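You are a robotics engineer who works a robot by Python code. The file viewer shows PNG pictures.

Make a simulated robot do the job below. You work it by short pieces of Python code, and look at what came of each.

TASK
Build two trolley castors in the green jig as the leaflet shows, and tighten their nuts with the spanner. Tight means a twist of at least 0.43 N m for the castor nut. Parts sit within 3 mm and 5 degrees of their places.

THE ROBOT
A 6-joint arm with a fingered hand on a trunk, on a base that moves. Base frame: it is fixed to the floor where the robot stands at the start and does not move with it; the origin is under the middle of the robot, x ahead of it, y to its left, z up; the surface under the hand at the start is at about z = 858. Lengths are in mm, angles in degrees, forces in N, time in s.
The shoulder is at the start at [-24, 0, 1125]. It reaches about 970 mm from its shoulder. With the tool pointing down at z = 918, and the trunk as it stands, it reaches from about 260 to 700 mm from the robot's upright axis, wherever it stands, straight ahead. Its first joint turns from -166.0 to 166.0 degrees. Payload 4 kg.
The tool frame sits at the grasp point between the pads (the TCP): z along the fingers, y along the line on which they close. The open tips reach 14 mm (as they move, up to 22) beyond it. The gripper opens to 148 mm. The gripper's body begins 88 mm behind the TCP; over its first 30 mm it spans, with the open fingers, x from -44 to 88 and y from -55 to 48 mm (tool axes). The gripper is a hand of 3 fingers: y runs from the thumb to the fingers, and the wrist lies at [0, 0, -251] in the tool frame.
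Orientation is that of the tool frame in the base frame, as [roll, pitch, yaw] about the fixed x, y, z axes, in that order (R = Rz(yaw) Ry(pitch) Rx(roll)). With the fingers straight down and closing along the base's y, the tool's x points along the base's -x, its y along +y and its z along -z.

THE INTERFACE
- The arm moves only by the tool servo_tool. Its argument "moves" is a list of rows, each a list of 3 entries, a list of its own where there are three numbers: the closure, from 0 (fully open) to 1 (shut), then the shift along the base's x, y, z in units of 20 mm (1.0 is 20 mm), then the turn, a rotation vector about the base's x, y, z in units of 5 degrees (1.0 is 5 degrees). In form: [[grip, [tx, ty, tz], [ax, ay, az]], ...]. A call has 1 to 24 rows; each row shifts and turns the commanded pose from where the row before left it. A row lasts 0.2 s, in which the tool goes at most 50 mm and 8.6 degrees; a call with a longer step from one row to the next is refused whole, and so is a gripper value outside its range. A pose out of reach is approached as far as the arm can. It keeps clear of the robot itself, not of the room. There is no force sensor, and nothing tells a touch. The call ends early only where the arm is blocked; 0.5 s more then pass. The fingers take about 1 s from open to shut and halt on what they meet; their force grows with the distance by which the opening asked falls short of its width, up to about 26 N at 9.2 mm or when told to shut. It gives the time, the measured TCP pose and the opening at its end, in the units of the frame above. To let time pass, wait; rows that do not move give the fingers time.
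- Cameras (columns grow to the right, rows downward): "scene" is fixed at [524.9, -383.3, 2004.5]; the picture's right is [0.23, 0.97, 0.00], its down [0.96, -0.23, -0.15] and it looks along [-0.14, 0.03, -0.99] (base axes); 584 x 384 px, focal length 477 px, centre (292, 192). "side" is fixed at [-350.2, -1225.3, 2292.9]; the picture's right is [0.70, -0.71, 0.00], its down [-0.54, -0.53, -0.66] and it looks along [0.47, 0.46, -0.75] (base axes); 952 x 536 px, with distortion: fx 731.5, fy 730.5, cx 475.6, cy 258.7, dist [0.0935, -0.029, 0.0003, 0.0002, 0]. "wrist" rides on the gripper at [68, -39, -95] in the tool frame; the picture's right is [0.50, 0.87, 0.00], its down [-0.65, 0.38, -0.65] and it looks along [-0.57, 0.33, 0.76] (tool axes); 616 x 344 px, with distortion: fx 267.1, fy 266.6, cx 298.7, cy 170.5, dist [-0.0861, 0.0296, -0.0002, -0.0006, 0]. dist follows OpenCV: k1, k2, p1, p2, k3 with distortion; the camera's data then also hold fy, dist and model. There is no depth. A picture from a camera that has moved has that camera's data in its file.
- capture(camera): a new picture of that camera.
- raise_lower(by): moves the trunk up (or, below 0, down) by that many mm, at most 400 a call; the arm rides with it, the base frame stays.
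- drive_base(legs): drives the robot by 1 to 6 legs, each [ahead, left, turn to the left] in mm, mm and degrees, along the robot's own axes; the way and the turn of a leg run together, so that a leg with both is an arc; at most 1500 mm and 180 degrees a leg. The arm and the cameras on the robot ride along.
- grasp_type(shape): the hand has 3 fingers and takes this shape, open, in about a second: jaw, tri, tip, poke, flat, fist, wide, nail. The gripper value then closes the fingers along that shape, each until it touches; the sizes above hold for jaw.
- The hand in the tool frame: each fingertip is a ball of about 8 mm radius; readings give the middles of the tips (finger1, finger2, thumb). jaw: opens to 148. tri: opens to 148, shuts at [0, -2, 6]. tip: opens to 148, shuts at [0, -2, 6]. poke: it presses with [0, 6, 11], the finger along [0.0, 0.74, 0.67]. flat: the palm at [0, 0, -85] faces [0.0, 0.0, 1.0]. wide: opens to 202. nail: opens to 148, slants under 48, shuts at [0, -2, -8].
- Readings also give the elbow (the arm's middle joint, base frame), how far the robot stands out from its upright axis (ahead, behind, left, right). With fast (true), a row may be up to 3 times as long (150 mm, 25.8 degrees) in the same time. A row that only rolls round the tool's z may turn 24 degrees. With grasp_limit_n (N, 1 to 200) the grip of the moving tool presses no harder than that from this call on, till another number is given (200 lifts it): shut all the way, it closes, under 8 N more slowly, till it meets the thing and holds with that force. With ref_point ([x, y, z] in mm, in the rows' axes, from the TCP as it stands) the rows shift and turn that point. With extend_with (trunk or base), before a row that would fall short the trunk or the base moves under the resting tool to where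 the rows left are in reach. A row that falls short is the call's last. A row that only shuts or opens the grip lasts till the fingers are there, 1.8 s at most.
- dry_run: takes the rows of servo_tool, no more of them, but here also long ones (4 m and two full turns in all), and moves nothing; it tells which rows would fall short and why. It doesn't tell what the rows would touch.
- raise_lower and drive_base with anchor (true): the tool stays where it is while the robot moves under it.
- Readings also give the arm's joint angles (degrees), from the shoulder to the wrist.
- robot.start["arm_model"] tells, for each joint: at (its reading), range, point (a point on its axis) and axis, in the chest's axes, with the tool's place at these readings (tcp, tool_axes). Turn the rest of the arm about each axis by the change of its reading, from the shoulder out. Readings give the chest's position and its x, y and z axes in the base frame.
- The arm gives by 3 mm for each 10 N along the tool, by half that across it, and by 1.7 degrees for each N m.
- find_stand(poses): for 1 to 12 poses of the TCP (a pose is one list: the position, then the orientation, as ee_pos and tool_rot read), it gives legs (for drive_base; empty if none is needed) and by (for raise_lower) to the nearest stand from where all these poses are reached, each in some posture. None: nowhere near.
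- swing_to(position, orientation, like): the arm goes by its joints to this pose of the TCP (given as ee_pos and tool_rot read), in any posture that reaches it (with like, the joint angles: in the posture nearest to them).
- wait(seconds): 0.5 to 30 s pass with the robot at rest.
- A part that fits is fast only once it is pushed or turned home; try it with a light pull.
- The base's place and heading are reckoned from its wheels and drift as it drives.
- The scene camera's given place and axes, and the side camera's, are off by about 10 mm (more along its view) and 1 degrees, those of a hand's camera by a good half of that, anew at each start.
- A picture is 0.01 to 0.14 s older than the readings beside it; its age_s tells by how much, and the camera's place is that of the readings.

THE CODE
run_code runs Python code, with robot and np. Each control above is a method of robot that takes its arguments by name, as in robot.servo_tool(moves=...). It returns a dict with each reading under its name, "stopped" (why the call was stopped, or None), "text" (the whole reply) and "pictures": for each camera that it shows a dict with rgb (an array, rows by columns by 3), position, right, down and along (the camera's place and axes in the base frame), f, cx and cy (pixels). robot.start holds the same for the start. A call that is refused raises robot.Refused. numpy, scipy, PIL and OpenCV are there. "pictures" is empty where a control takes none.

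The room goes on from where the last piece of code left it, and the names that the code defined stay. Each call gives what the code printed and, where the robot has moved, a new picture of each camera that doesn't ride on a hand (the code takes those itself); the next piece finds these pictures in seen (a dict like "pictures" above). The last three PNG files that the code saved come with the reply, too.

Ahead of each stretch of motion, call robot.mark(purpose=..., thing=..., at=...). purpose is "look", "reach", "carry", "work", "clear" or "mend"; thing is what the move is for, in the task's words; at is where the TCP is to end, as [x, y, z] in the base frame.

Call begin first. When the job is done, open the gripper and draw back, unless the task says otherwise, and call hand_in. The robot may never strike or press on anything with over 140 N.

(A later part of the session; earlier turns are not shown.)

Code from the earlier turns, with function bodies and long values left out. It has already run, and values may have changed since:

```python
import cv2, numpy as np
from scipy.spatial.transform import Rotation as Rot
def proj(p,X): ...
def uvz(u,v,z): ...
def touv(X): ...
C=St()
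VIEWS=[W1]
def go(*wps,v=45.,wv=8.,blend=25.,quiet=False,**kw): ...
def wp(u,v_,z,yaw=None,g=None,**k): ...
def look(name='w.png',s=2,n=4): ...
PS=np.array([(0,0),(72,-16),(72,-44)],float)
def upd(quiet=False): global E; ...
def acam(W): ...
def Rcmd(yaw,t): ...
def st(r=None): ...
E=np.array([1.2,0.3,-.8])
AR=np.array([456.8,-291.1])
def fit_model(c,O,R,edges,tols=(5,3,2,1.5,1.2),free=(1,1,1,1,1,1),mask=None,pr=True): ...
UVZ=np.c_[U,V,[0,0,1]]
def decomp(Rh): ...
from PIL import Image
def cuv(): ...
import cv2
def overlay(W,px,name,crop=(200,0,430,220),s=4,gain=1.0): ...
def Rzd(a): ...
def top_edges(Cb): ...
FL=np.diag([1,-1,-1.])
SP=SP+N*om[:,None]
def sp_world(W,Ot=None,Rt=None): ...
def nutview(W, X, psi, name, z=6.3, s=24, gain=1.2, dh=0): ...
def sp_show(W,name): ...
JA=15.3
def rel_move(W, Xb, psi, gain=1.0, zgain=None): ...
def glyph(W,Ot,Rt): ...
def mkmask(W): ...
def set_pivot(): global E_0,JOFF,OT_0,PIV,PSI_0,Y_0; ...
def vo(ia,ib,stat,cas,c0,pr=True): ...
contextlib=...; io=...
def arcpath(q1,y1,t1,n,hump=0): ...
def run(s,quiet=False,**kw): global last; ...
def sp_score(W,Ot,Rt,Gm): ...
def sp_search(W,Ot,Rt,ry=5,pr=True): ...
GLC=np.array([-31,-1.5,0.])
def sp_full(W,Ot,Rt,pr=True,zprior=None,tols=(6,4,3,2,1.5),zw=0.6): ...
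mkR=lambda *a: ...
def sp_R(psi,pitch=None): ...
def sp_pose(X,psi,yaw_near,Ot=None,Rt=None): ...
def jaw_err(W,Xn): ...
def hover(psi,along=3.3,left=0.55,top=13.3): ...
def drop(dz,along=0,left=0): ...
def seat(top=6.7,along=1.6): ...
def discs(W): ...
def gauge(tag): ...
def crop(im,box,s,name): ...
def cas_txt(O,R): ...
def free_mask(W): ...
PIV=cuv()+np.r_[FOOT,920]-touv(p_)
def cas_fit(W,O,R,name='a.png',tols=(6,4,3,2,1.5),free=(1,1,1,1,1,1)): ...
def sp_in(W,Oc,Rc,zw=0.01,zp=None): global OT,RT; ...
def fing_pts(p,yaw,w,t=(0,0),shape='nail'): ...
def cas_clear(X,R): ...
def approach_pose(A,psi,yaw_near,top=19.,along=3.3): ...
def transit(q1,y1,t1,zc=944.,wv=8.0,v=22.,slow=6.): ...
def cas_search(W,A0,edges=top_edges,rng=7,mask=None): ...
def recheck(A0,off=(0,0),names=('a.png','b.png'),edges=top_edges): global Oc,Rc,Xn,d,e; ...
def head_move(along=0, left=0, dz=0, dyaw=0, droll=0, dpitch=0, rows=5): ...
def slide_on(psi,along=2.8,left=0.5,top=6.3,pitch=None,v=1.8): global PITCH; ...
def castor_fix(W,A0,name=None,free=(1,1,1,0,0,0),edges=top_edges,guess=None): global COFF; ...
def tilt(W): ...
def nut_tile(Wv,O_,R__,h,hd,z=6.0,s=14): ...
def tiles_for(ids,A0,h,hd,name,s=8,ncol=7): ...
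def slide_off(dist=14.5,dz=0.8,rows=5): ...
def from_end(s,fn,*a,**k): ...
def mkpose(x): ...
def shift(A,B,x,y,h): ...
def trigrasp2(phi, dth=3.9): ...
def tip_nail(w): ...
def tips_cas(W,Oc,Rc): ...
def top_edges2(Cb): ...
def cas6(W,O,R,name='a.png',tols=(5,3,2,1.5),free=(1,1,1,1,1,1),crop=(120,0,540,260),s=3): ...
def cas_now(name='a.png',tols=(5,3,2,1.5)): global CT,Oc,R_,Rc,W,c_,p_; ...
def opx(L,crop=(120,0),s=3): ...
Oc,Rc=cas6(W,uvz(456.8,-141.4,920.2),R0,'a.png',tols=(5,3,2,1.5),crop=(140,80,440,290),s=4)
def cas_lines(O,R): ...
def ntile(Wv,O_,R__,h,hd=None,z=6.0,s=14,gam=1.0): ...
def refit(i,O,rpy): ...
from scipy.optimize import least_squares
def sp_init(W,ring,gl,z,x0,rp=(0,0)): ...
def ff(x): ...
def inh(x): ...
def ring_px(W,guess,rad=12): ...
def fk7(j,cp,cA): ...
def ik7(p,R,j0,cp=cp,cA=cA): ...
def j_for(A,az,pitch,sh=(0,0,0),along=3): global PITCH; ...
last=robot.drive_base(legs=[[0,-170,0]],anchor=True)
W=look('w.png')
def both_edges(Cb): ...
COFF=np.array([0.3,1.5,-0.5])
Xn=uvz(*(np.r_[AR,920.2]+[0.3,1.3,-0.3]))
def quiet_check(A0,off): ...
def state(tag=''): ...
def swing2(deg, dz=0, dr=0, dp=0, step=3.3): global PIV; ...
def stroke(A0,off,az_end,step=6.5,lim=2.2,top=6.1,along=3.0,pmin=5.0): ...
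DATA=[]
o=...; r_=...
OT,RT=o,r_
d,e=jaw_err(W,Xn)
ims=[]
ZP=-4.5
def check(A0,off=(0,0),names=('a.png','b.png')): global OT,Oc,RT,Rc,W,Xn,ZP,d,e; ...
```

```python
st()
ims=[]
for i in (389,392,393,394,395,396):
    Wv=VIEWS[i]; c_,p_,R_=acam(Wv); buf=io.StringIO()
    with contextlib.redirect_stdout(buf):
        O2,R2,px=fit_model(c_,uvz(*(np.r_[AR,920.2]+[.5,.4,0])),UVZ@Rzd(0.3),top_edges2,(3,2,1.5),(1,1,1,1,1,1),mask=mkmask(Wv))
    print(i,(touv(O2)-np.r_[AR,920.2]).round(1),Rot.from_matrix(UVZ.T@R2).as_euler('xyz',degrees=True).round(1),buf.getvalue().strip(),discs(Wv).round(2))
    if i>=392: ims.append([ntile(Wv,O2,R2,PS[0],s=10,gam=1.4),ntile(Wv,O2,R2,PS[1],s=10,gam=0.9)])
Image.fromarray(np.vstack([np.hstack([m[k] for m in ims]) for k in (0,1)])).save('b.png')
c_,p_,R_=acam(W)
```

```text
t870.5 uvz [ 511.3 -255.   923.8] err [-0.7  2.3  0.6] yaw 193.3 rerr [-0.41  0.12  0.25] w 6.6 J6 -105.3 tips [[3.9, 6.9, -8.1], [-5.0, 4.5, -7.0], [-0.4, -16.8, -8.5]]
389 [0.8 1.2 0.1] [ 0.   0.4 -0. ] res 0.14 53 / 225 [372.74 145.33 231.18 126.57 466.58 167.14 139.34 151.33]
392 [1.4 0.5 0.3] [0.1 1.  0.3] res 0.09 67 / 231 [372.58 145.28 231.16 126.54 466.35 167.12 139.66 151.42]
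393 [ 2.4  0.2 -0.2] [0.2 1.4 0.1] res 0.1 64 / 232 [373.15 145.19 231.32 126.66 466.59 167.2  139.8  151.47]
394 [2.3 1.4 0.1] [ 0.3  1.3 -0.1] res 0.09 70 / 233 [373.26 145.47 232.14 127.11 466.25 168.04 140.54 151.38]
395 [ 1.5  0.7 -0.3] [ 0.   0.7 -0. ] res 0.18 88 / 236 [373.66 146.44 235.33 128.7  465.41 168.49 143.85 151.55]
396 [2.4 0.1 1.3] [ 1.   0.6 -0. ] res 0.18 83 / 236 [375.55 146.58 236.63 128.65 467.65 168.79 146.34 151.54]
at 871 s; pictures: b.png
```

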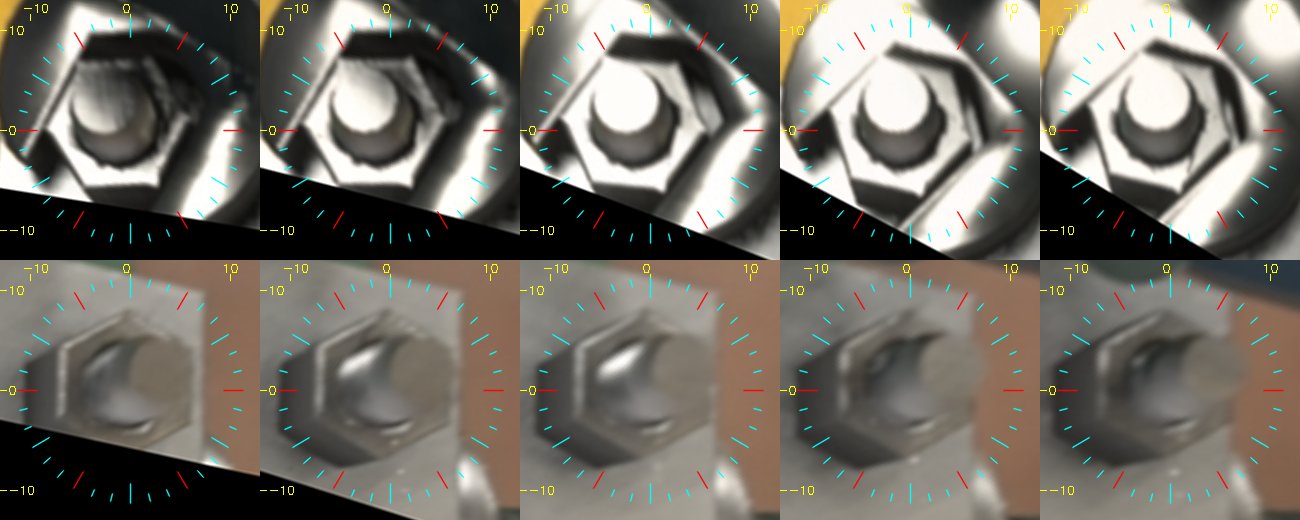

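```python
swing2(1.6,step=0.8); quiet_check(AR,(0,0)); row=state('peak'); st(); print(discs(W).round(2))
back=row['slip']-0.3
swing2(-back,step=2.0); quiet_check(AR,(0,0)); row=state('free'); st(); print(discs(W).round(2))
recheck(AR,edges=both_edges)
```

```text
peak az 27.1 cmd 41.6 slip 5.8 give 1.5 lag 3.1 along 2.7 left 0.5 top 5.0 roll -0.7 pitch 0.7 hp -9.8 tw 3.5 gx -1.1 gy -4.5 gz -3.4 view 397.0 off [ 0.3 -0.3  0.8] J6 -103.6
t871.4 uvz [ 510.8 -256.5  923.6] err [-2.2  2.3  0.4] yaw 191.7 rerr [-0.17  0.34  0.1 ] w 4.0 J6 -103.6 tips [[3.9, 7.1, -8.1], [-3.6, 6.0, -6.7], [-0.4, -14.4, -7.8]]
[376.15 146.94 238.06 129.24 467.07 169.73 149.36 151.65]
free az 29.0 cmd 36.1 slip 2.2 give -1.4 lag 0.4 along 3.0 left 1.2 top 4.4 roll 0.5 pitch 0.7 hp -9.4 tw -0.0 gx -1.5 gy -5.0 gz -2.2 view 398.0 off [1.4 0.1 0.8] J6 -109.9
t872.5 uvz [ 510.  -254.1  925.3] err [ 0.4 -0.4  2.1] yaw 197.2 rerr [-0.41  0.09 -0.26] w 1.8 J6 -109.9 tips [[2.9, 6.6, -5.9], [-4.2, 5.4, -6.1], [0.3, -16.4, -7.6]]
[373.98 146.82 237.69 128.87 461.87 170.5  149.47 151.71]
res 0.38 100 / 441 castor off [1.38 0.16 0.79]
nut from jaw centre: along 3.04, left 1.22; jaw top over plate 4.46; roll 0.5 pitch 0.7 psi 209.01
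at 872 s; pictures: scene, side, a.png, b.png
```

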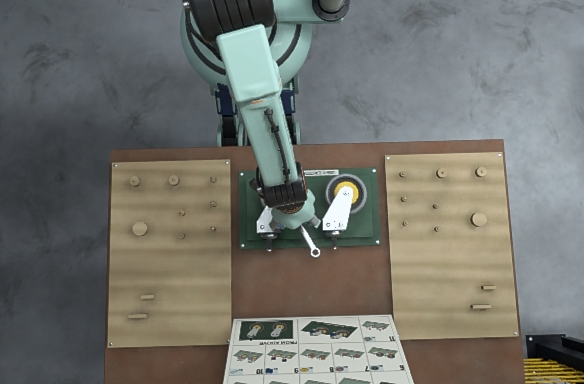

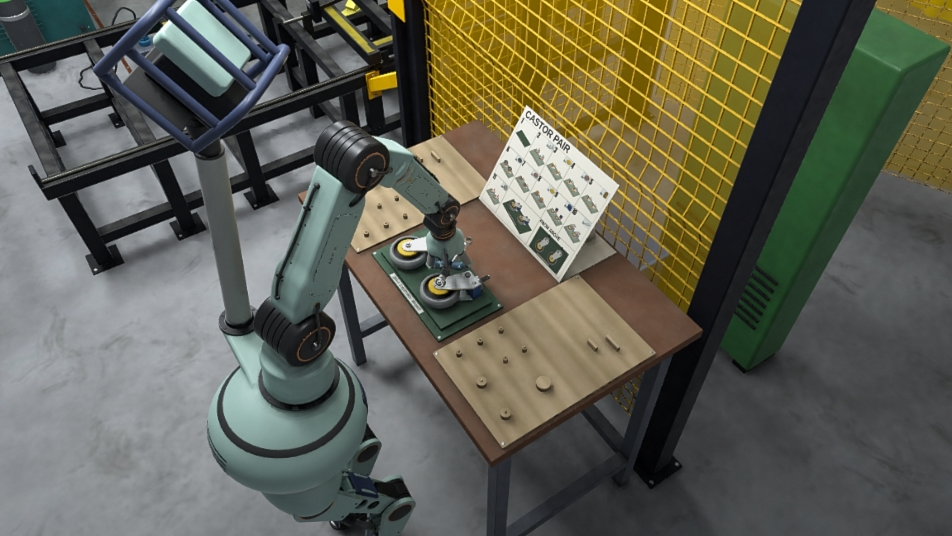

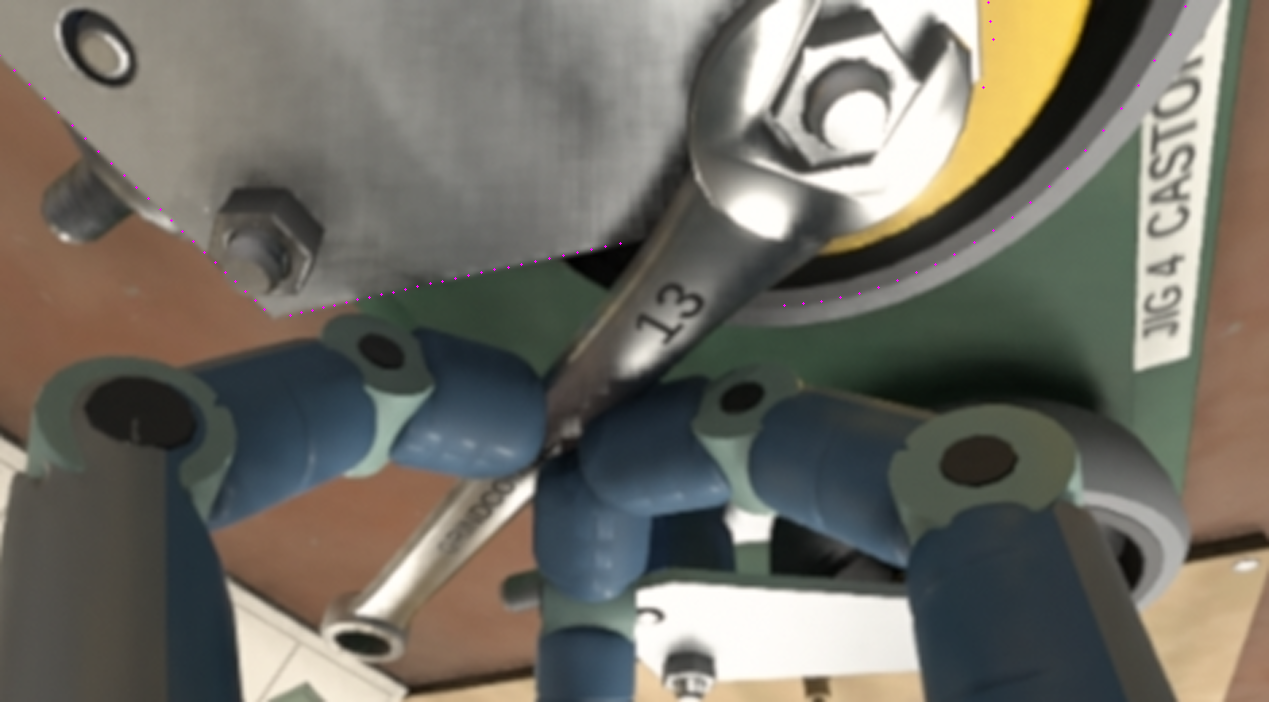

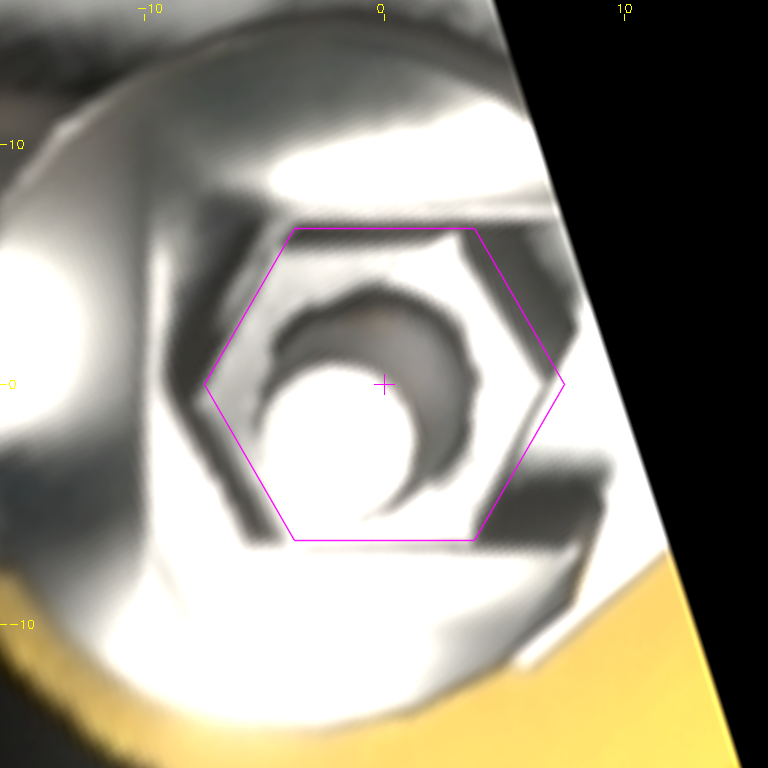

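```python
s=slide_off(15.5,0.5,5)
robot.mark(purpose="clear",thing="right castor's axle nut",at=list(s[-1][:3]))
run(s[:3]); 
W=look(None); OT,RT=sp_full(W,OT,RT,zprior=ZP,zw=0.3); Oc,Rc=castor_fix(W,AR,None,edges=both_edges); Xn=Oc; d,e=jaw_err(W,Xn)
if d[0]>8.5 and np.abs(COFF[:2]-[0.7,0.4]).max()<2.2:
    run(s[3:])
check(AR,names=('a.png',None))
```

```text
t873.4 uvz [ 513.2 -248.8  923. ] err [-2.2 -0.8 -0.4] yaw 197.2 rerr [-0.46  0.18 -0.26] w 2.1 J6 -109.0 tips [[4.3, 7.5, -5.8], [-4.2, 5.4, -6.1], [0.3, -16.4, -7.6]]
view 399
jaw [ 59.93  -6.39 -12.42] rpy [ 1.14 -9.75  0.26] grip [-1.25 -5.21 -2.4 ] ring [-88.63  -5.84   8.73] area 133 glyph 0.89 [-0.02 -0.06]
res 0.45 96 / 438 castor off [0.59 0.93 0.05]
nut from jaw centre: along 8.15, left 0.81; jaw top over plate 4.79; roll 0.2 pitch 0.3 psi 209.15
view 400
true [ 513.1  -248.69  923.43] E [-2.32 -0.68 -0.01] cam-ee [-0.2  0.2  0.9] rot [-0.41  0.1  -0.2 ]
jaw [ 59.93  -6.39 -12.41] rpy [ 1.15 -9.73  0.26] grip [-1.25 -5.2  -2.4 ] ring [-88.64  -5.83   8.71] area 135 glyph 0.89 [-0.02 -0.06]
jaw [ 59.94  -6.41 -12.44] rpy [ 1.21 -9.74  0.27] grip [-1.24 -5.21 -2.42] ring [-88.62  -5.82   8.7 ] area 135 glyph 0.89 [-0.02 -0.06]
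res 0.45 93 / 438 castor off [0.6  0.9  0.05]
nut from jaw centre: along 8.15, left 0.82; jaw top over plate 4.81; roll 0.3 pitch 0.3 psi 209.16
at 874 s; pictures: scene, side, a.png
```

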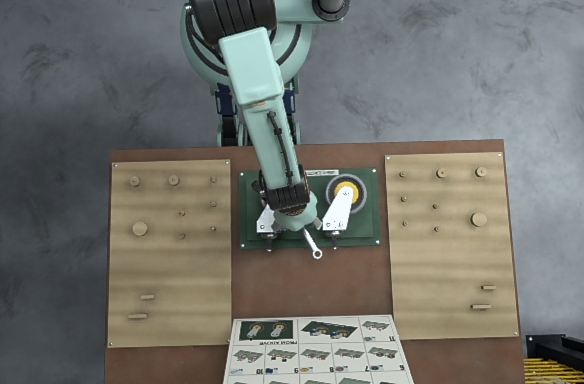

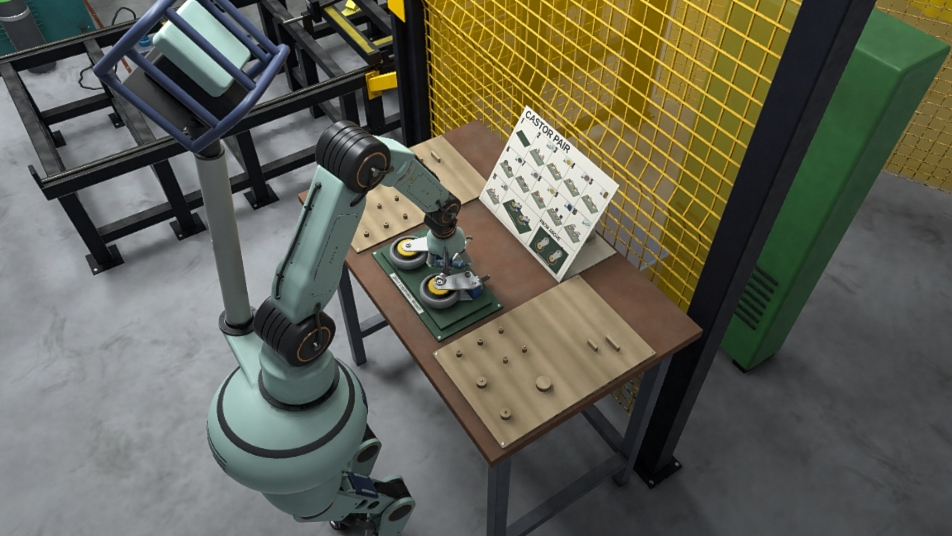

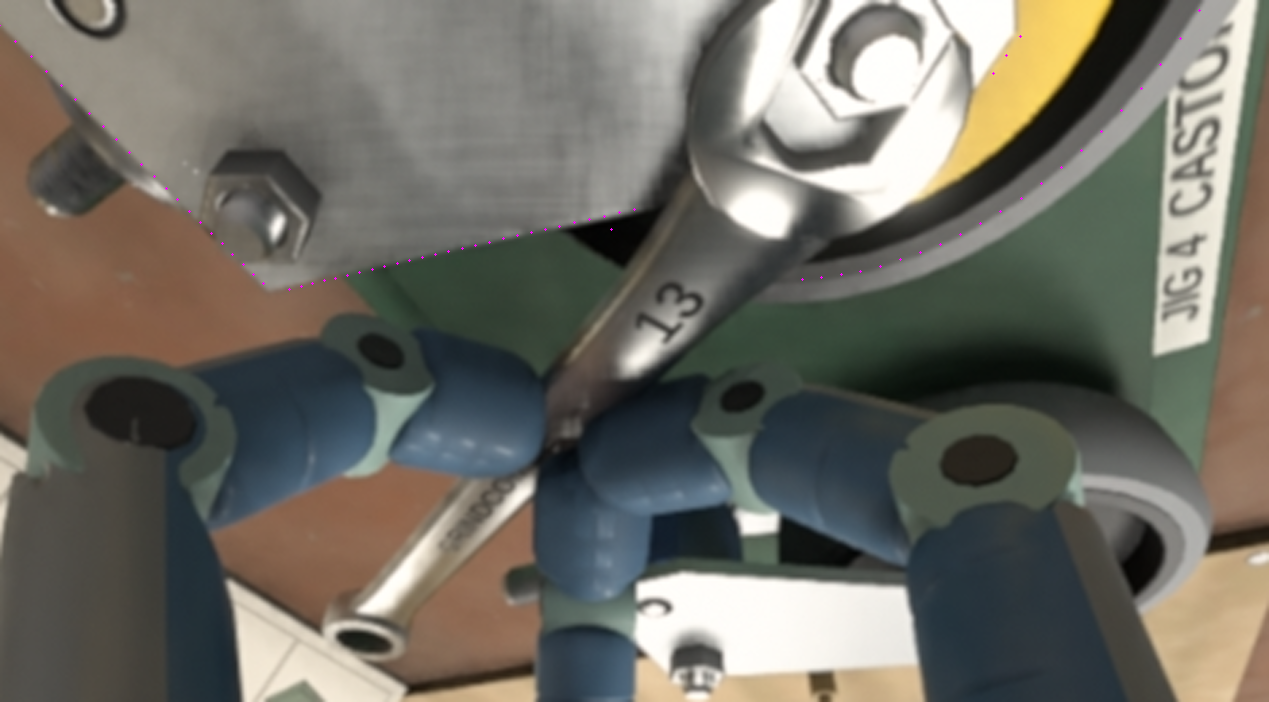

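```python
q0=cuv(); dd=Rzd(e[2]+JA)@np.array([-9.0,0,0.8])
go(wp(*(q0+dd),v=3.2))
check(AR,names=('a.png',None))
```

```text
t874.6 uvz [ 522.7 -242.4  926. ] err [ 0.9 -0.7  1.8] yaw 197.2 rerr [-0.32 -0.08  0.14] w 1.4 J6 -108.1 tips [[4.5, 6.5, -6.2], [-3.7, 4.7, -7.3], [0.3, -16.4, -7.6]]
view 401
true [ 522.75 -241.7   925.72] E [0.9  0.01 1.48] cam-ee [ 0.1  1.5 -0.6] rot [-0.43 -0.02  0.16]
jaw [58.8  -0.14  0.24] rpy [ -2.54   2.33 -13.9 ] grip [ -1.52 -14.17  -2.82] ring [-86.42 -36.49 -10.13] area 4629104299 glyph 0.50 [-0.35 -1.38]
jaw [58.34  0.33  2.36] rpy [ -2.07   4.26 -13.4 ] grip [ -1.97 -13.14  -2.78] ring [-86.78 -34.62 -13.07] area 999 glyph 0.50 [-0.44 -1.32]
res 0.35 106 / 431 castor off [ 0.81  0.8  -0.3 ]
nut from jaw centre: along 23.90, left 10.38; jaw top over plate -6.80; roll -1.6 pitch 14.9 psi 195.70
at 875 s; pictures: scene, side, a.png
```

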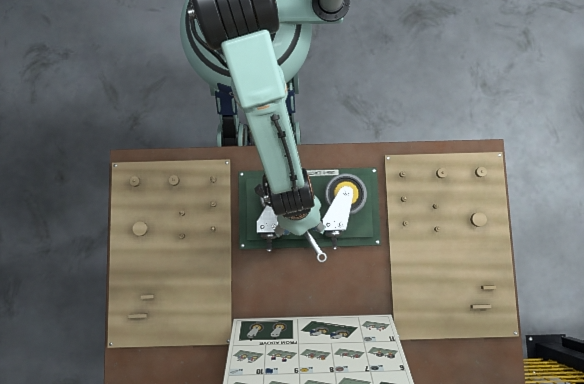

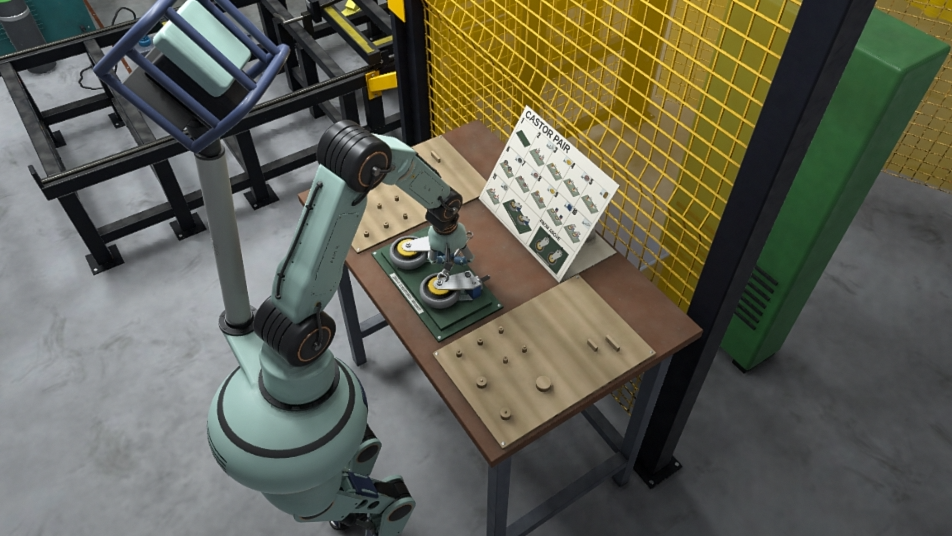

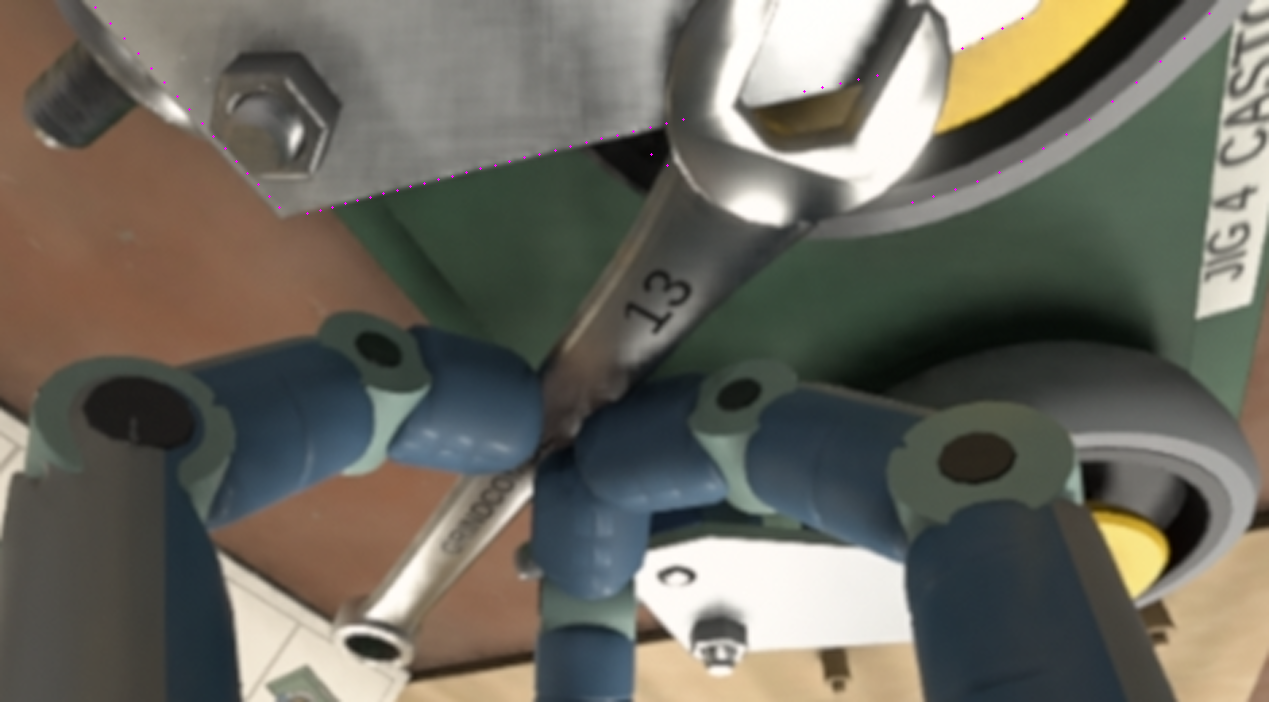

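```python
def sp_track(W,o0,r0,zp,zw=0.3,pr=True):
    best=None
    for k in range(3):
        try:
            if k==0: o,r_=o0,r0
            elif k==1:
                g=o0+r0@[-62,-.9,.5]; c=[]
                for a in (-4,-2,2,4):
                    for b in (-3,0,3):
                        r2=FL@Rot.from_euler('xyz',Rot.from_matrix(FL@r0).as_euler('xyz',degrees=True)+[0,b,a],degrees=True).as_matrix(); o2=g-r2@[-62,-.9,.5]; gg,sc=glyph(W,o2,r2); c.append((sc-0.03*np.hypot(*gg),o2,r2))
                _,o,r_=max(c,key=lambda x:x[0])
            else: o,r_=sp_search(W,o0,r0,pr=False)
            # pull glyph and ring into place first
            c_,p_,R_=acam(W); gg,sc=glyph(W,o,r_); gq=proj(c_,p_+R_@(o+r_@(GLC+np.r_[gg,0]))); rc,cov,area=ring_px(W,proj(c_,p_+R_@(o+r_@[-150,.2,4.3])))
            if sc>0.7 and 70<area<270:
                x0=np.r_[o,Rot.from_matrix(FL@r_).as_euler('xyz',degrees=True)]
                def f(x):
                    oo,rr=inh(x); return np.r_[proj(c_,p_+R_@(oo+rr@GLC))-gq,proj(c_,p_+R_@(oo+rr@[-150,.2,4.3]))-rc,((oo+rr@[-62,-.9,.5])[2]-zp),x[3]-x0[3]]
                o,r_=inh(least_squares(f,x0).x)
            o,r_=sp_full(W,o,r_,pr=False,zprior=zp,zw=zw,tols=(5,4,3,2,1.5))
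            gg,sc=glyph(W,o,r_); s_=sc-np.hypot(*gg)
            if best is None or s_>best[0]: best=(s_,o,r_)
            if s_>0.72: break
        except Exception as ex: print('track',ex)
    s_,o,r_=best
    if pr: print('jaw',o.round(2),'rpy',Rot.from_matrix(FL@r_).as_euler('xyz',degrees=True).round(2),'grip',(o+r_@[-62,-0.9,0.5]).round(2),'score %.2f'%s_)
    return o,r_,s_
def check(A0,off=(0,0),names=('a.png','b.png')):
    global W,OT,RT,Oc,Rc,Xn,d,e,ZP,SC
    W=look(None); upd()
    OT,RT,SC=sp_track(W,OT,RT,ZP); ZP=0.5*ZP+0.5*(OT+RT@[-62,-.9,.5])[2]
    Oc,Rc=castor_fix(W,A0,names[0],edges=both_edges if A0 is AR else top_edges); Xn=Oc+Rc@np.array([off[0],off[1],0.]); d,e=jaw_err(W,Xn)
    if names[1]: nutview(W,Xn,e[2],names[1],gain=1.0)
ZP=-2.5
OT,RT,SC=sp_track(W,*inh(np.array([59.94,-6.41,-12.44,1.2,-9.74,0.27])),ZP); d,e=jaw_err(W,Xn); sp_show(W,'b.png')
```

```text
jaw [ 60.45 -10.17 -12.83] rpy [ -0.96 -10.02   2.71] grip [-0.59 -6.39 -2.55] score 0.92
nut from jaw centre: along 18.01, left -5.47; jaw top over plate 7.58; roll -1.4 pitch 0.6 psi 211.93
at 875 s; pictures: b.png
```

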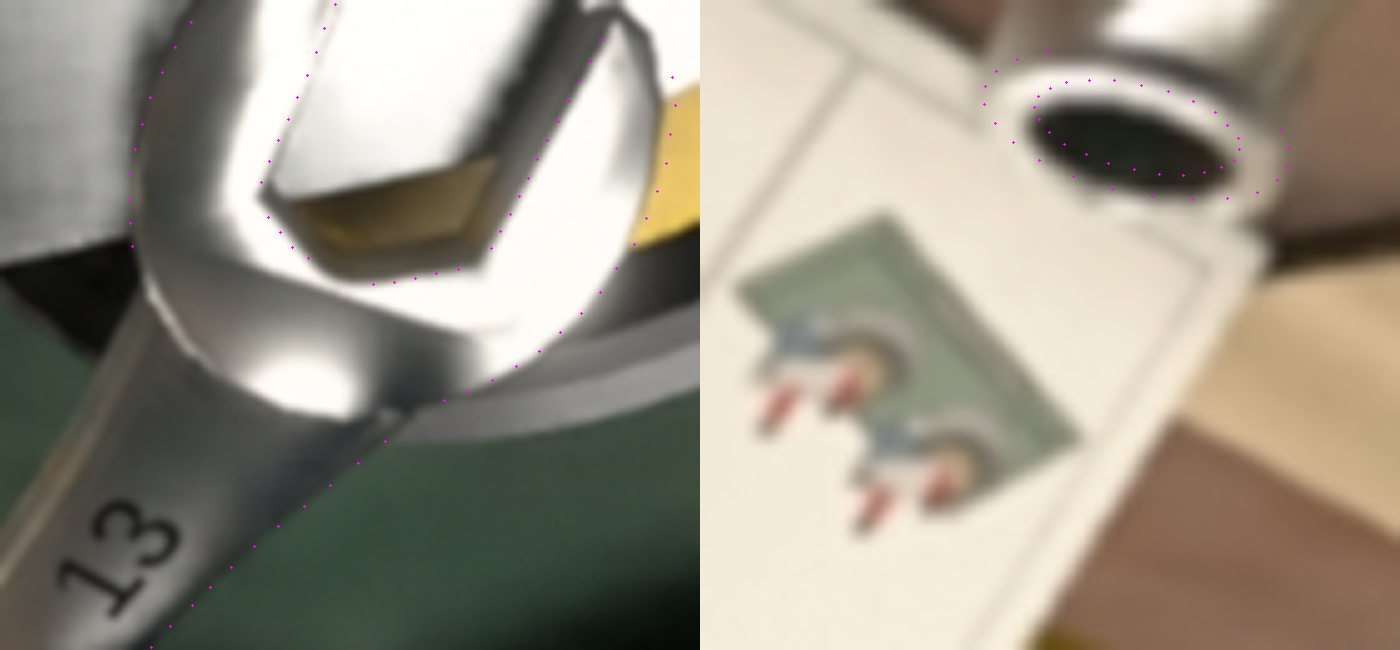

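```python
PITCH=0.3
q,y,t=rel_move(W,uvz(484.5,-301.5,928.0),267.); q=q+[0.8,-0.8,1.0]; print(q,y,t)
s=transit(q,y,t,zc=941.,wv=7.0,v=12.,slow=5.)
robot.mark(purpose="carry",thing="spanner",at=list(uvz(*q)))
run(s)
check(AR,names=('a.png',None))
Os,Rs=sp_world(W); print(touv(Os).round(2),Rot.from_matrix(UVZ.T@Rs).as_euler('xyz',degrees=True).round(2),'ring',touv(Os+Rs@[-150,0,4.3]).round(1))
```

```text
[ 480.39176951 -239.84070756  925.67973791] 252.41760344764788 [10.65893685 -1.40619278]
t877.6 uvz [ 479.3 -237.   927.9] err [-1.1  2.9  2.2] yaw 252.4 rerr [-1.34  0.16 -0.54] w 2.3 J6 -172.2 tips [[3.6, 3.6, -6.5], [-3.1, 3.9, -6.9], [0.0, -17.4, -6.0]]
view 402
true [ 479.44 -237.17  927.79] E [-0.96  2.67  2.11] cam-ee [ 0.3 -0.4 -0.2] rot [-1.41  0.29 -0.57]
jaw [ 60.55 -10.1   -9.27] rpy [-10.13  -7.04   1.16] grip [-1.03 -8.05 -2.32] score 0.84
res 0.32 85 / 426 castor off [0.67 1.07 0.2 ]
nut from jaw centre: along -13.31, left -23.21; jaw top over plate 6.76; roll -8.8 pitch 4.8 psi 264.56
[ 482.62 -299.17  927.16] [ -9.76   2.28 -95.27] ring [ 497.1 -150.2  937.4]
at 878 s; pictures: scene, side, a.png
```

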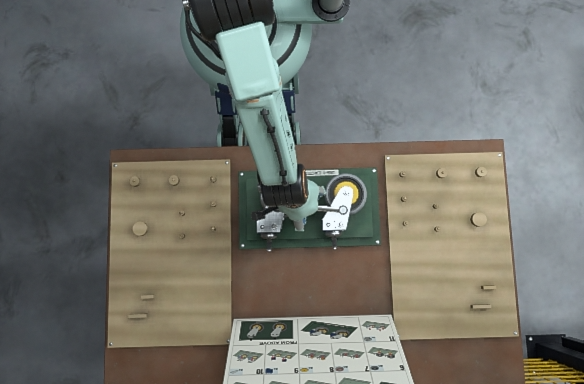

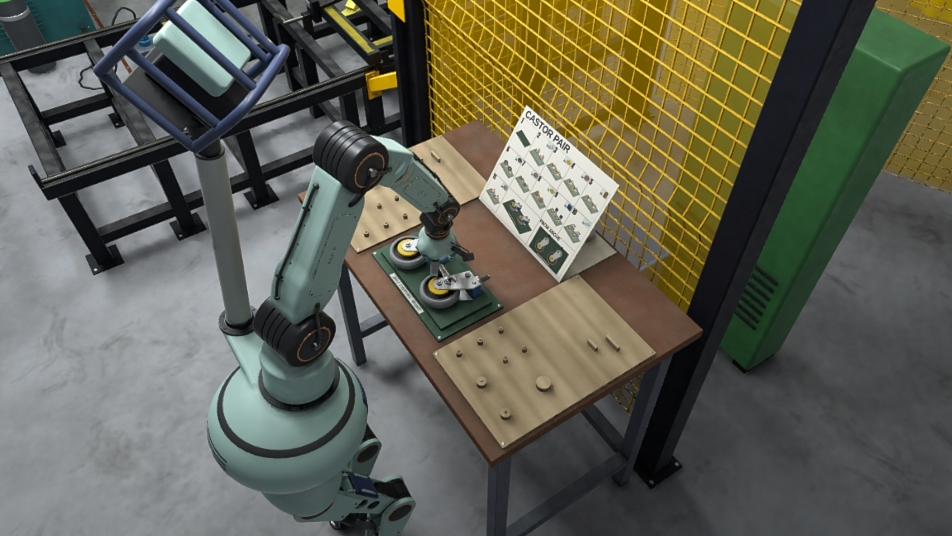

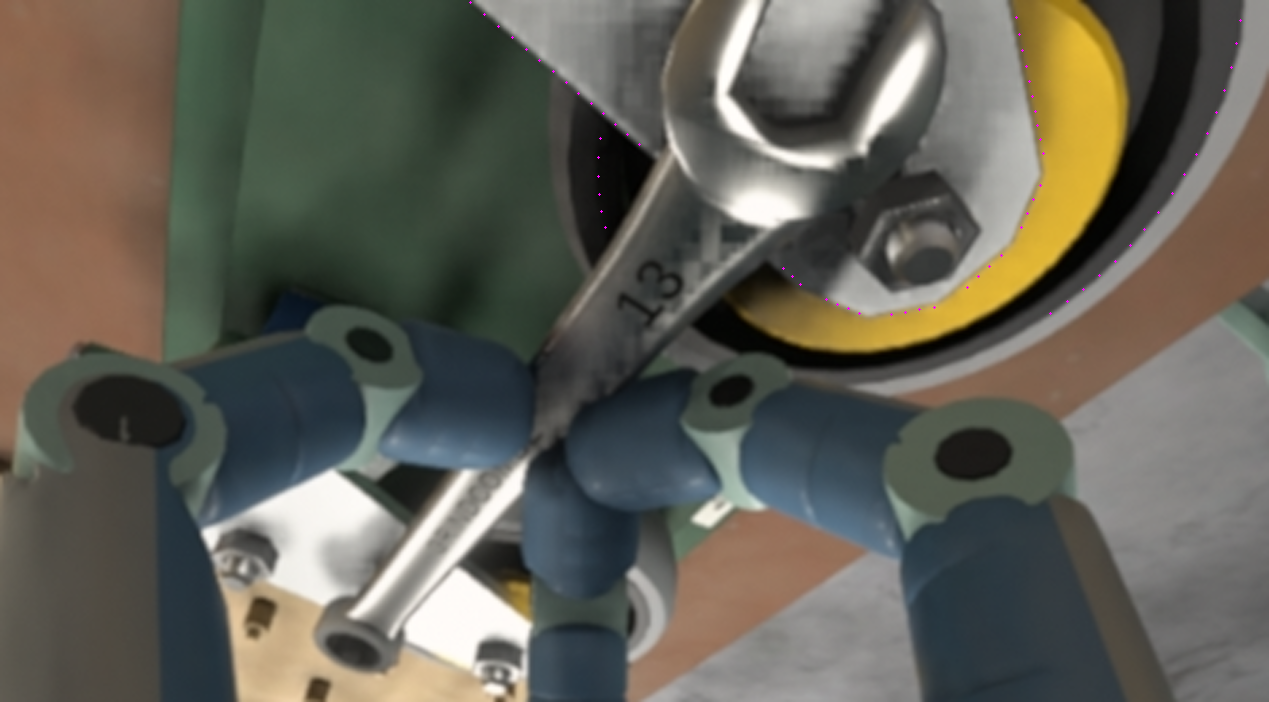

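```python
robot.mark(purpose="carry",thing="spanner",at=list(C.p+[0,0,-5]))
head_move(dz=-4.2,dpitch=-4.0,rows=4)
W=look(None); upd(); OT,RT,SC=sp_track(W,OT,RT,ZP)
Os,Rs=sp_world(W); print(touv(Os).round(2),Rot.from_matrix(UVZ.T@Rs).as_euler('xyz',degrees=True).round(2),'ring',touv(Os+Rs@[-150,0,4.3]).round(1))
if touv(Os+Rs@[-150,0,4.3])[2]<932 and touv(Os)[2]<928:
    go(dict(g=0.9),dict(g=0.78),quiet=True); last=robot.wait(seconds=0.5); st()
W=look('w.png'); upd(); c_,p_,R_=acam(W)
```

```text
t878.8 uvz [ 479.4 -240.   923.7] err [-1.  -0.1  2.2] yaw 252.4 rerr [-0.07 -0.25 -0.08] w 2.7 J6 -166.2 tips [[3.6, 3.6, -6.5], [-3.1, 3.9, -6.9], [-0.1, -18.1, -7.6]]
view 403
true [ 479.74 -239.76  923.81] E [-0.65  0.09  2.28] cam-ee [0.6 0.5 0.2] rot [-0.14 -0.27 -0.07]
jaw [ 60.85 -10.35 -10.03] rpy [-1.57 -6.87  0.98] grip [-0.74 -8.41 -3.14] score 0.82
[ 483.66 -302.09  926.86] [ -0.83  -0.25 -94.94] ring [ 496.6 -152.6  930.5]
t880.4 uvz [ 479.6 -239.8  923.5] err [-0.8  0.1  2. ] yaw 252.4 rerr [-0.06 -0.15 -0.07] w 33.0 J6 -166.4 tips [[20.6, 12.0, -7.8], [-20.3, 12.3, -8.0], [0.0, -24.2, -7.5]]
view 404
true [ 479.85 -239.51  923.09] E [-0.54  0.34  1.56] cam-ee [ 0.6  0.5 -0.8] rot [-0.06 -0.19 -0.08]
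at 880 s; pictures: scene, side, w.png
```

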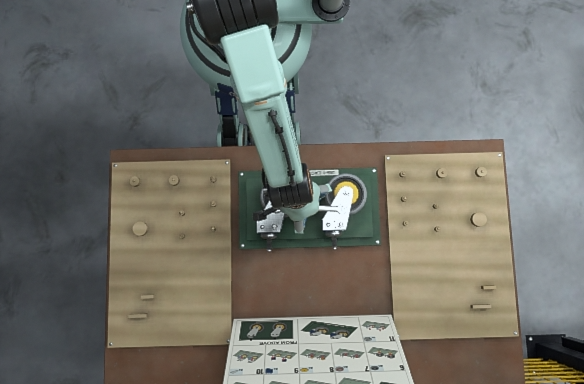

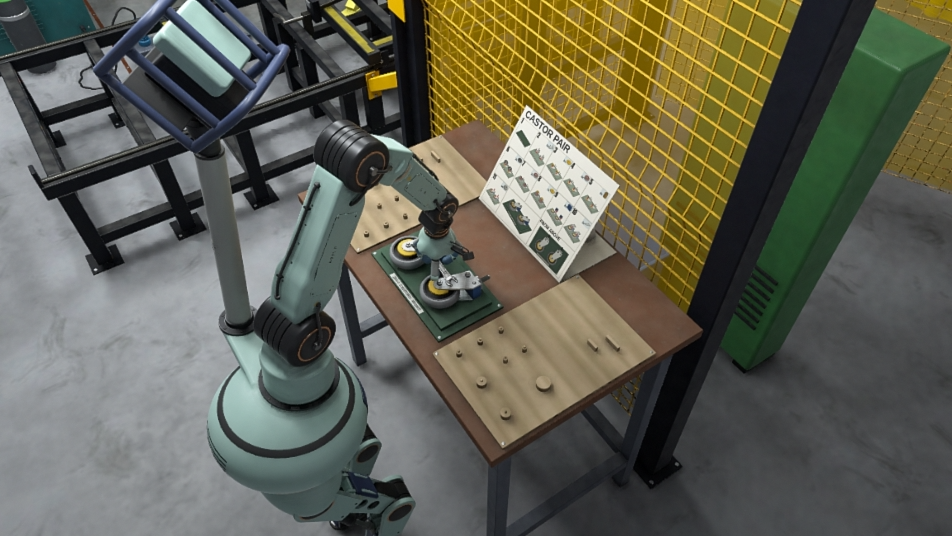

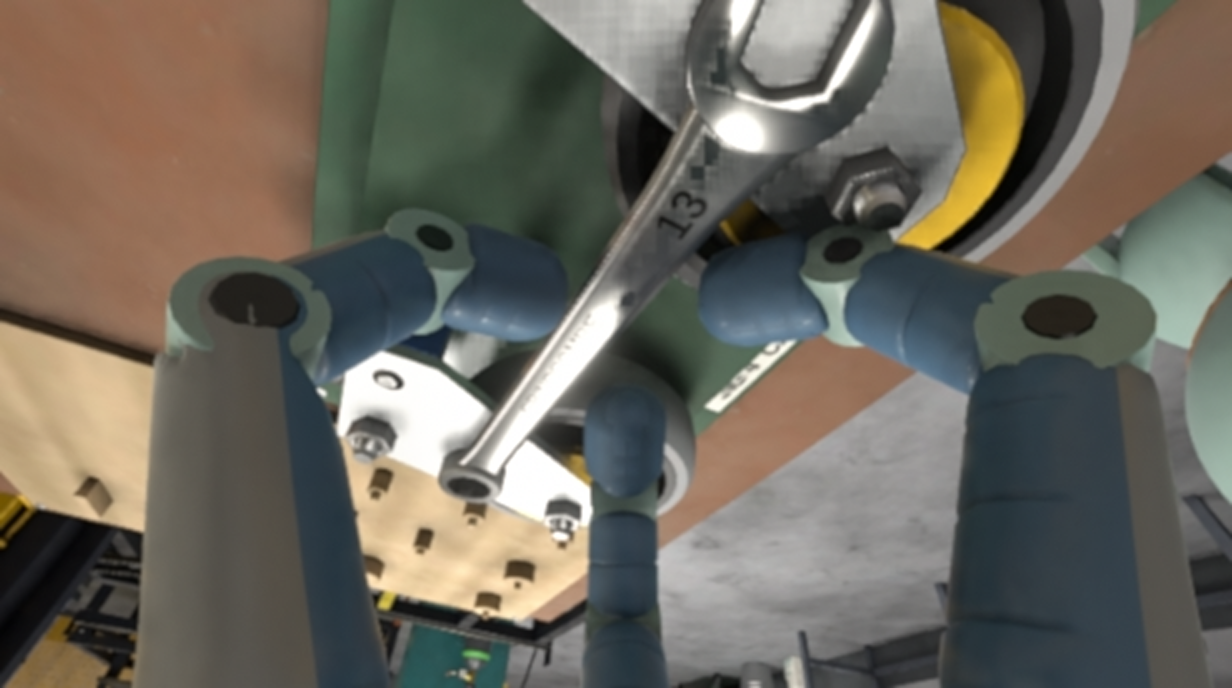

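```python
OT,RT,SC=sp_track(W,OT+[0,1,1],RT,-2.0,zw=0.05)
Os,Rs=sp_world(W); es=Rot.from_matrix(UVZ.T@Rs).as_euler('xyz',degrees=True); print(touv(Os).round(2),es.round(2),'ring',touv(Os+Rs@[-150,0,4.3]).round(1))
def pregrasp(gt,twist):
    # hand pose that puts the grip point at gt (tool) with the given twist, hand upright
    y0,t0=decomp(R_); y0=C.yaw+(y0-C.yaw+180)%360-180
    ya=(es[2]-11.75-twist); ya=C.yaw+(ya-C.yaw+180)%360-180
    Rn=Rcmd(ya,np.zeros(2)).as_matrix()
    return cuv()+touv(Os+Rs@[-62,-0.9,0.5]-Rn@np.array(gt)-p_),C.yaw+(ya-y0),C.t-t0
q,yw,t=pregrasp([0.3,-3.6,-7.4],-0.3); print(q-cuv(),yw,t); q0=cuv()
robot.mark(purpose="reach",thing="spanner",at=list(uvz(*q)))
go(wp(q[0],q[1],q0[2]-1,yw,g=0.79,t=t,v=2,b=1),wp(*q,v=1.8),wv=2.5)
W=look(None); upd(); c_,p_,R_=acam(W)
OT,RT,SC=sp_track(W,R_.T@(Os-p_),R_.T@Rs,-8,zw=0.01)
overlay(W,[proj(c_,sp_world(W)[0]+SP@sp_world(W)[1].T)],'b.png',(170,0,470,290),3)
```

```text
jaw [ 61.   -11.02  -9.49] rpy [ 0.8  -6.71  2.22] grip [-0.55 -7.73 -2.74] score 0.93
[ 484.43 -302.01  925.5 ] [ 1.600e+00 -3.000e-02 -9.372e+01] ring [ 494.  -152.3  929.7]
[ 4.10974167 -0.05170363 -4.5452289 ] 254.90391084939682 [0.06499009 0.19719339]
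t881.8 uvz [ 483.9 -240.   918.3] err [-0.6 -0.1  1.3] yaw 254.9 rerr [-0.46 -0.07 -0.1 ] w 32.2 J6 -153.6 tips [[20.6, 12.0, -7.8], [-20.3, 12.3, -8.0], [0.0, -24.2, -7.5]]
view 405
true [ 484.22 -239.88  917.33] E [-0.28  0.02  0.35] cam-ee [ 0.6  0.2 -1.9] rot [-0.47 -0.11 -0.07]
jaw [62.56 -3.66 -6.19] rpy [ 0.22  0.57 -0.42] grip [ 0.56 -3.21 -7.3 ] score 0.93
at 882 s; pictures: scene, side, b.png
```

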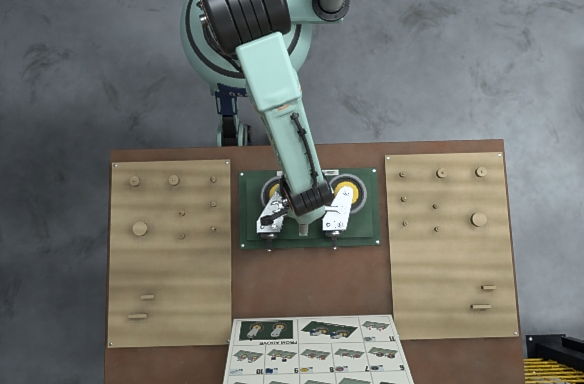

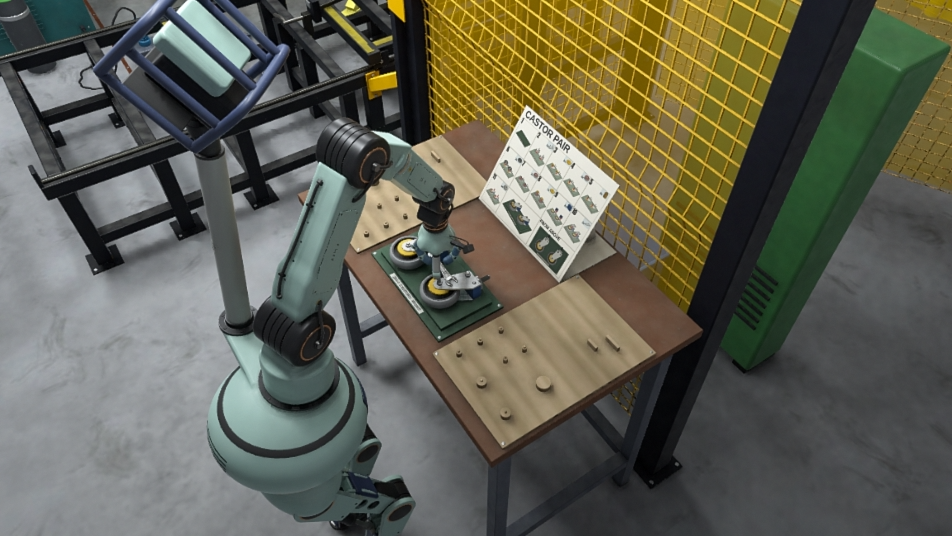

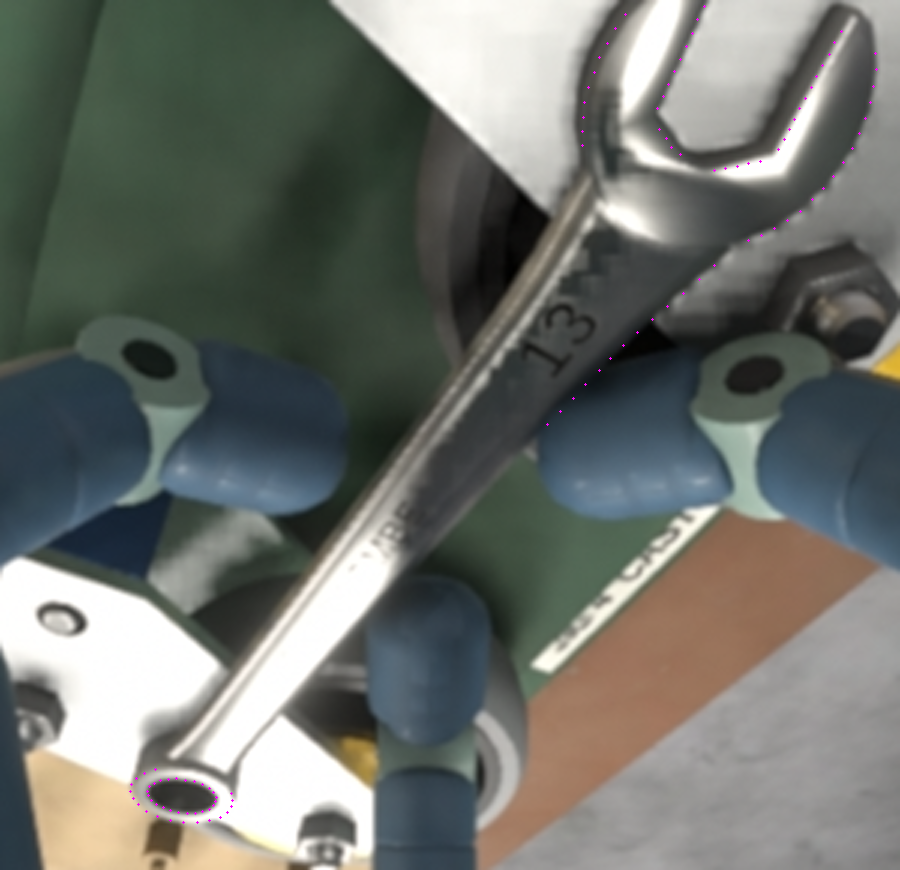

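```python
go(wp(*(cuv()+[-0.35,0,-1.3]),v=1.3),quiet=True)
W=look(None); upd(); OT,RT,SC=sp_track(W,OT+[0,0,-1.2],RT,-8.5,zw=0.01); zt=(OT+RT@[-62,-.9,.5])[2]; print((OT+RT@[-150,.2,4.3]).round(2))
if -9.05<zt<-8.25:
    run(np.array([np.r_[C.p,C.yaw,1.0,C.t]]),grasp_limit_n=15)
    last=robot.wait(seconds=1.1); st()
    W=look('w.png'); upd(); c_,p_,R_=acam(W)
    OT,RT,SC=sp_track(W,OT+[0,-2.5,-1],RT,-9.7,zw=0.1); sp_show(W,'b.png')
```

```text
view 406
true [ 484.21 -240.37  916.48] E [ 0.06 -0.47  0.8 ] cam-ee [-0.5  0.6 -0.6] rot [-0.47 -0.12  0.03]
jaw [61.91 -3.47 -7.  ] rpy [ 0.55  0.55 -0.37] grip [-0.09 -2.96 -8.08] score 0.93
[-88.04  -4.6  -12.73]
at 882 s; pictures: scene, side
```

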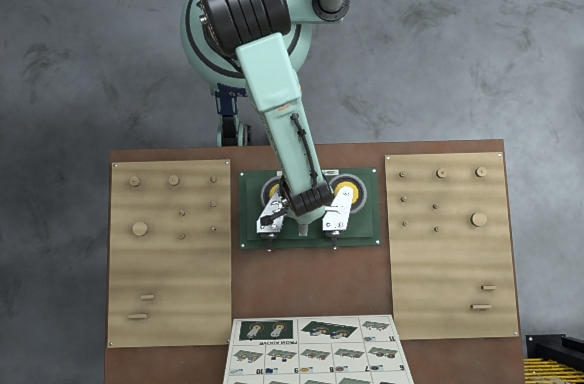

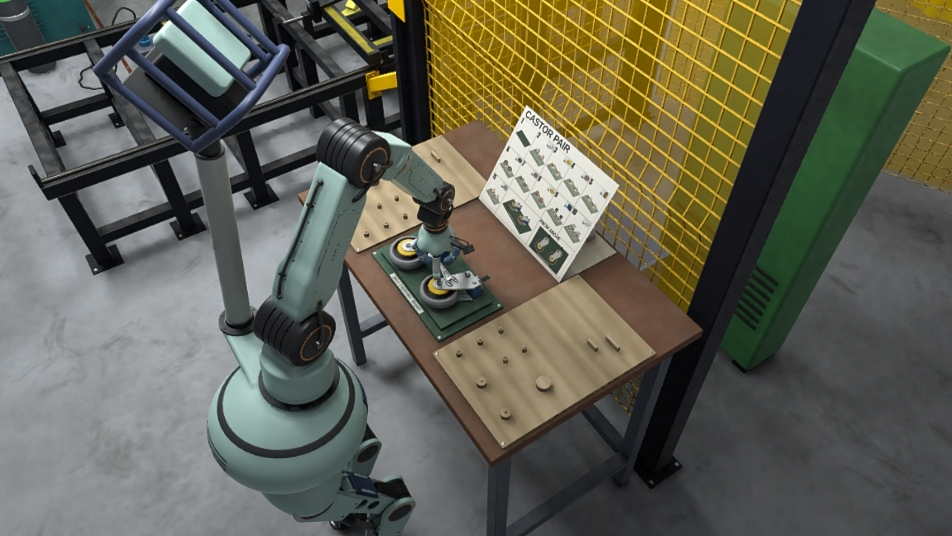

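```python
go(wp(*(cuv()+[-0.5,0,-0.55]),v=1.3),quiet=True)
W=look(None); upd(); OT,RT,SC=sp_track(W,OT+[0,0,-.5],RT,-8.5,zw=0.01); zt=(OT+RT@[-62,-.9,.5])[2]; print((OT+RT@[-150,.2,4.3]).round(2))
if -9.15<zt<-8.25:
    run(np.array([np.r_[C.p,C.yaw,1.0,C.t]]),grasp_limit_n=15)
    last=robot.wait(seconds=1.1); st()
    W=look('w.png'); upd(); c_,p_,R_=acam(W)
    OT,RT,SC=sp_track(W,OT+[0,-2.5,-1],RT,-9.7,zw=0.1); sp_show(W,'b.png')
```

```text
view 407
true [ 483.71 -240.27  915.36] E [ 0.06 -0.37  0.23] cam-ee [-0.2  0.3 -0.1] rot [-0.51 -0.1  -0.12]
jaw [61.49 -4.27 -7.83] rpy [ 0.47  0.68 -0.38] grip [-0.5  -3.77 -9.06] score 0.92
[-88.44  -5.42 -13.92]
t883.9 uvz [ 483.7 -240.8  914.9] err [ 0.  -0.9 -0.2] yaw 254.9 rerr [-0.36 -0.08 -0.1 ] w 17.6 J6 -153.7 tips [[10.8, 6.5, -8.4], [-12.8, 7.9, -8.8], [-0.6, -21.1, -8.4]]
t885.0 uvz [ 483.2 -241.9  915. ] err [-0.5 -2.  -0.1] yaw 254.9 rerr [-0.36 -0.08 -0.1 ] w 9.8 J6 -153.7 tips [[4.8, 4.3, -9.1], [-5.6, 4.5, -8.9], [-0.1, -20.0, -8.3]]
view 408
true [ 483.45 -240.99  914.79] E [-0.2  -1.09 -0.34] cam-ee [ 0.5  1.8 -0.4] rot [-0.39 -0.07 -0.05]
jaw [ 61.06 -10.26  -9.7 ] rpy [-1.7   0.33  1.45] grip [ -0.9   -7.8  -10.58] score 0.91
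at 885 s; pictures: scene, side, w.png, b.png
```

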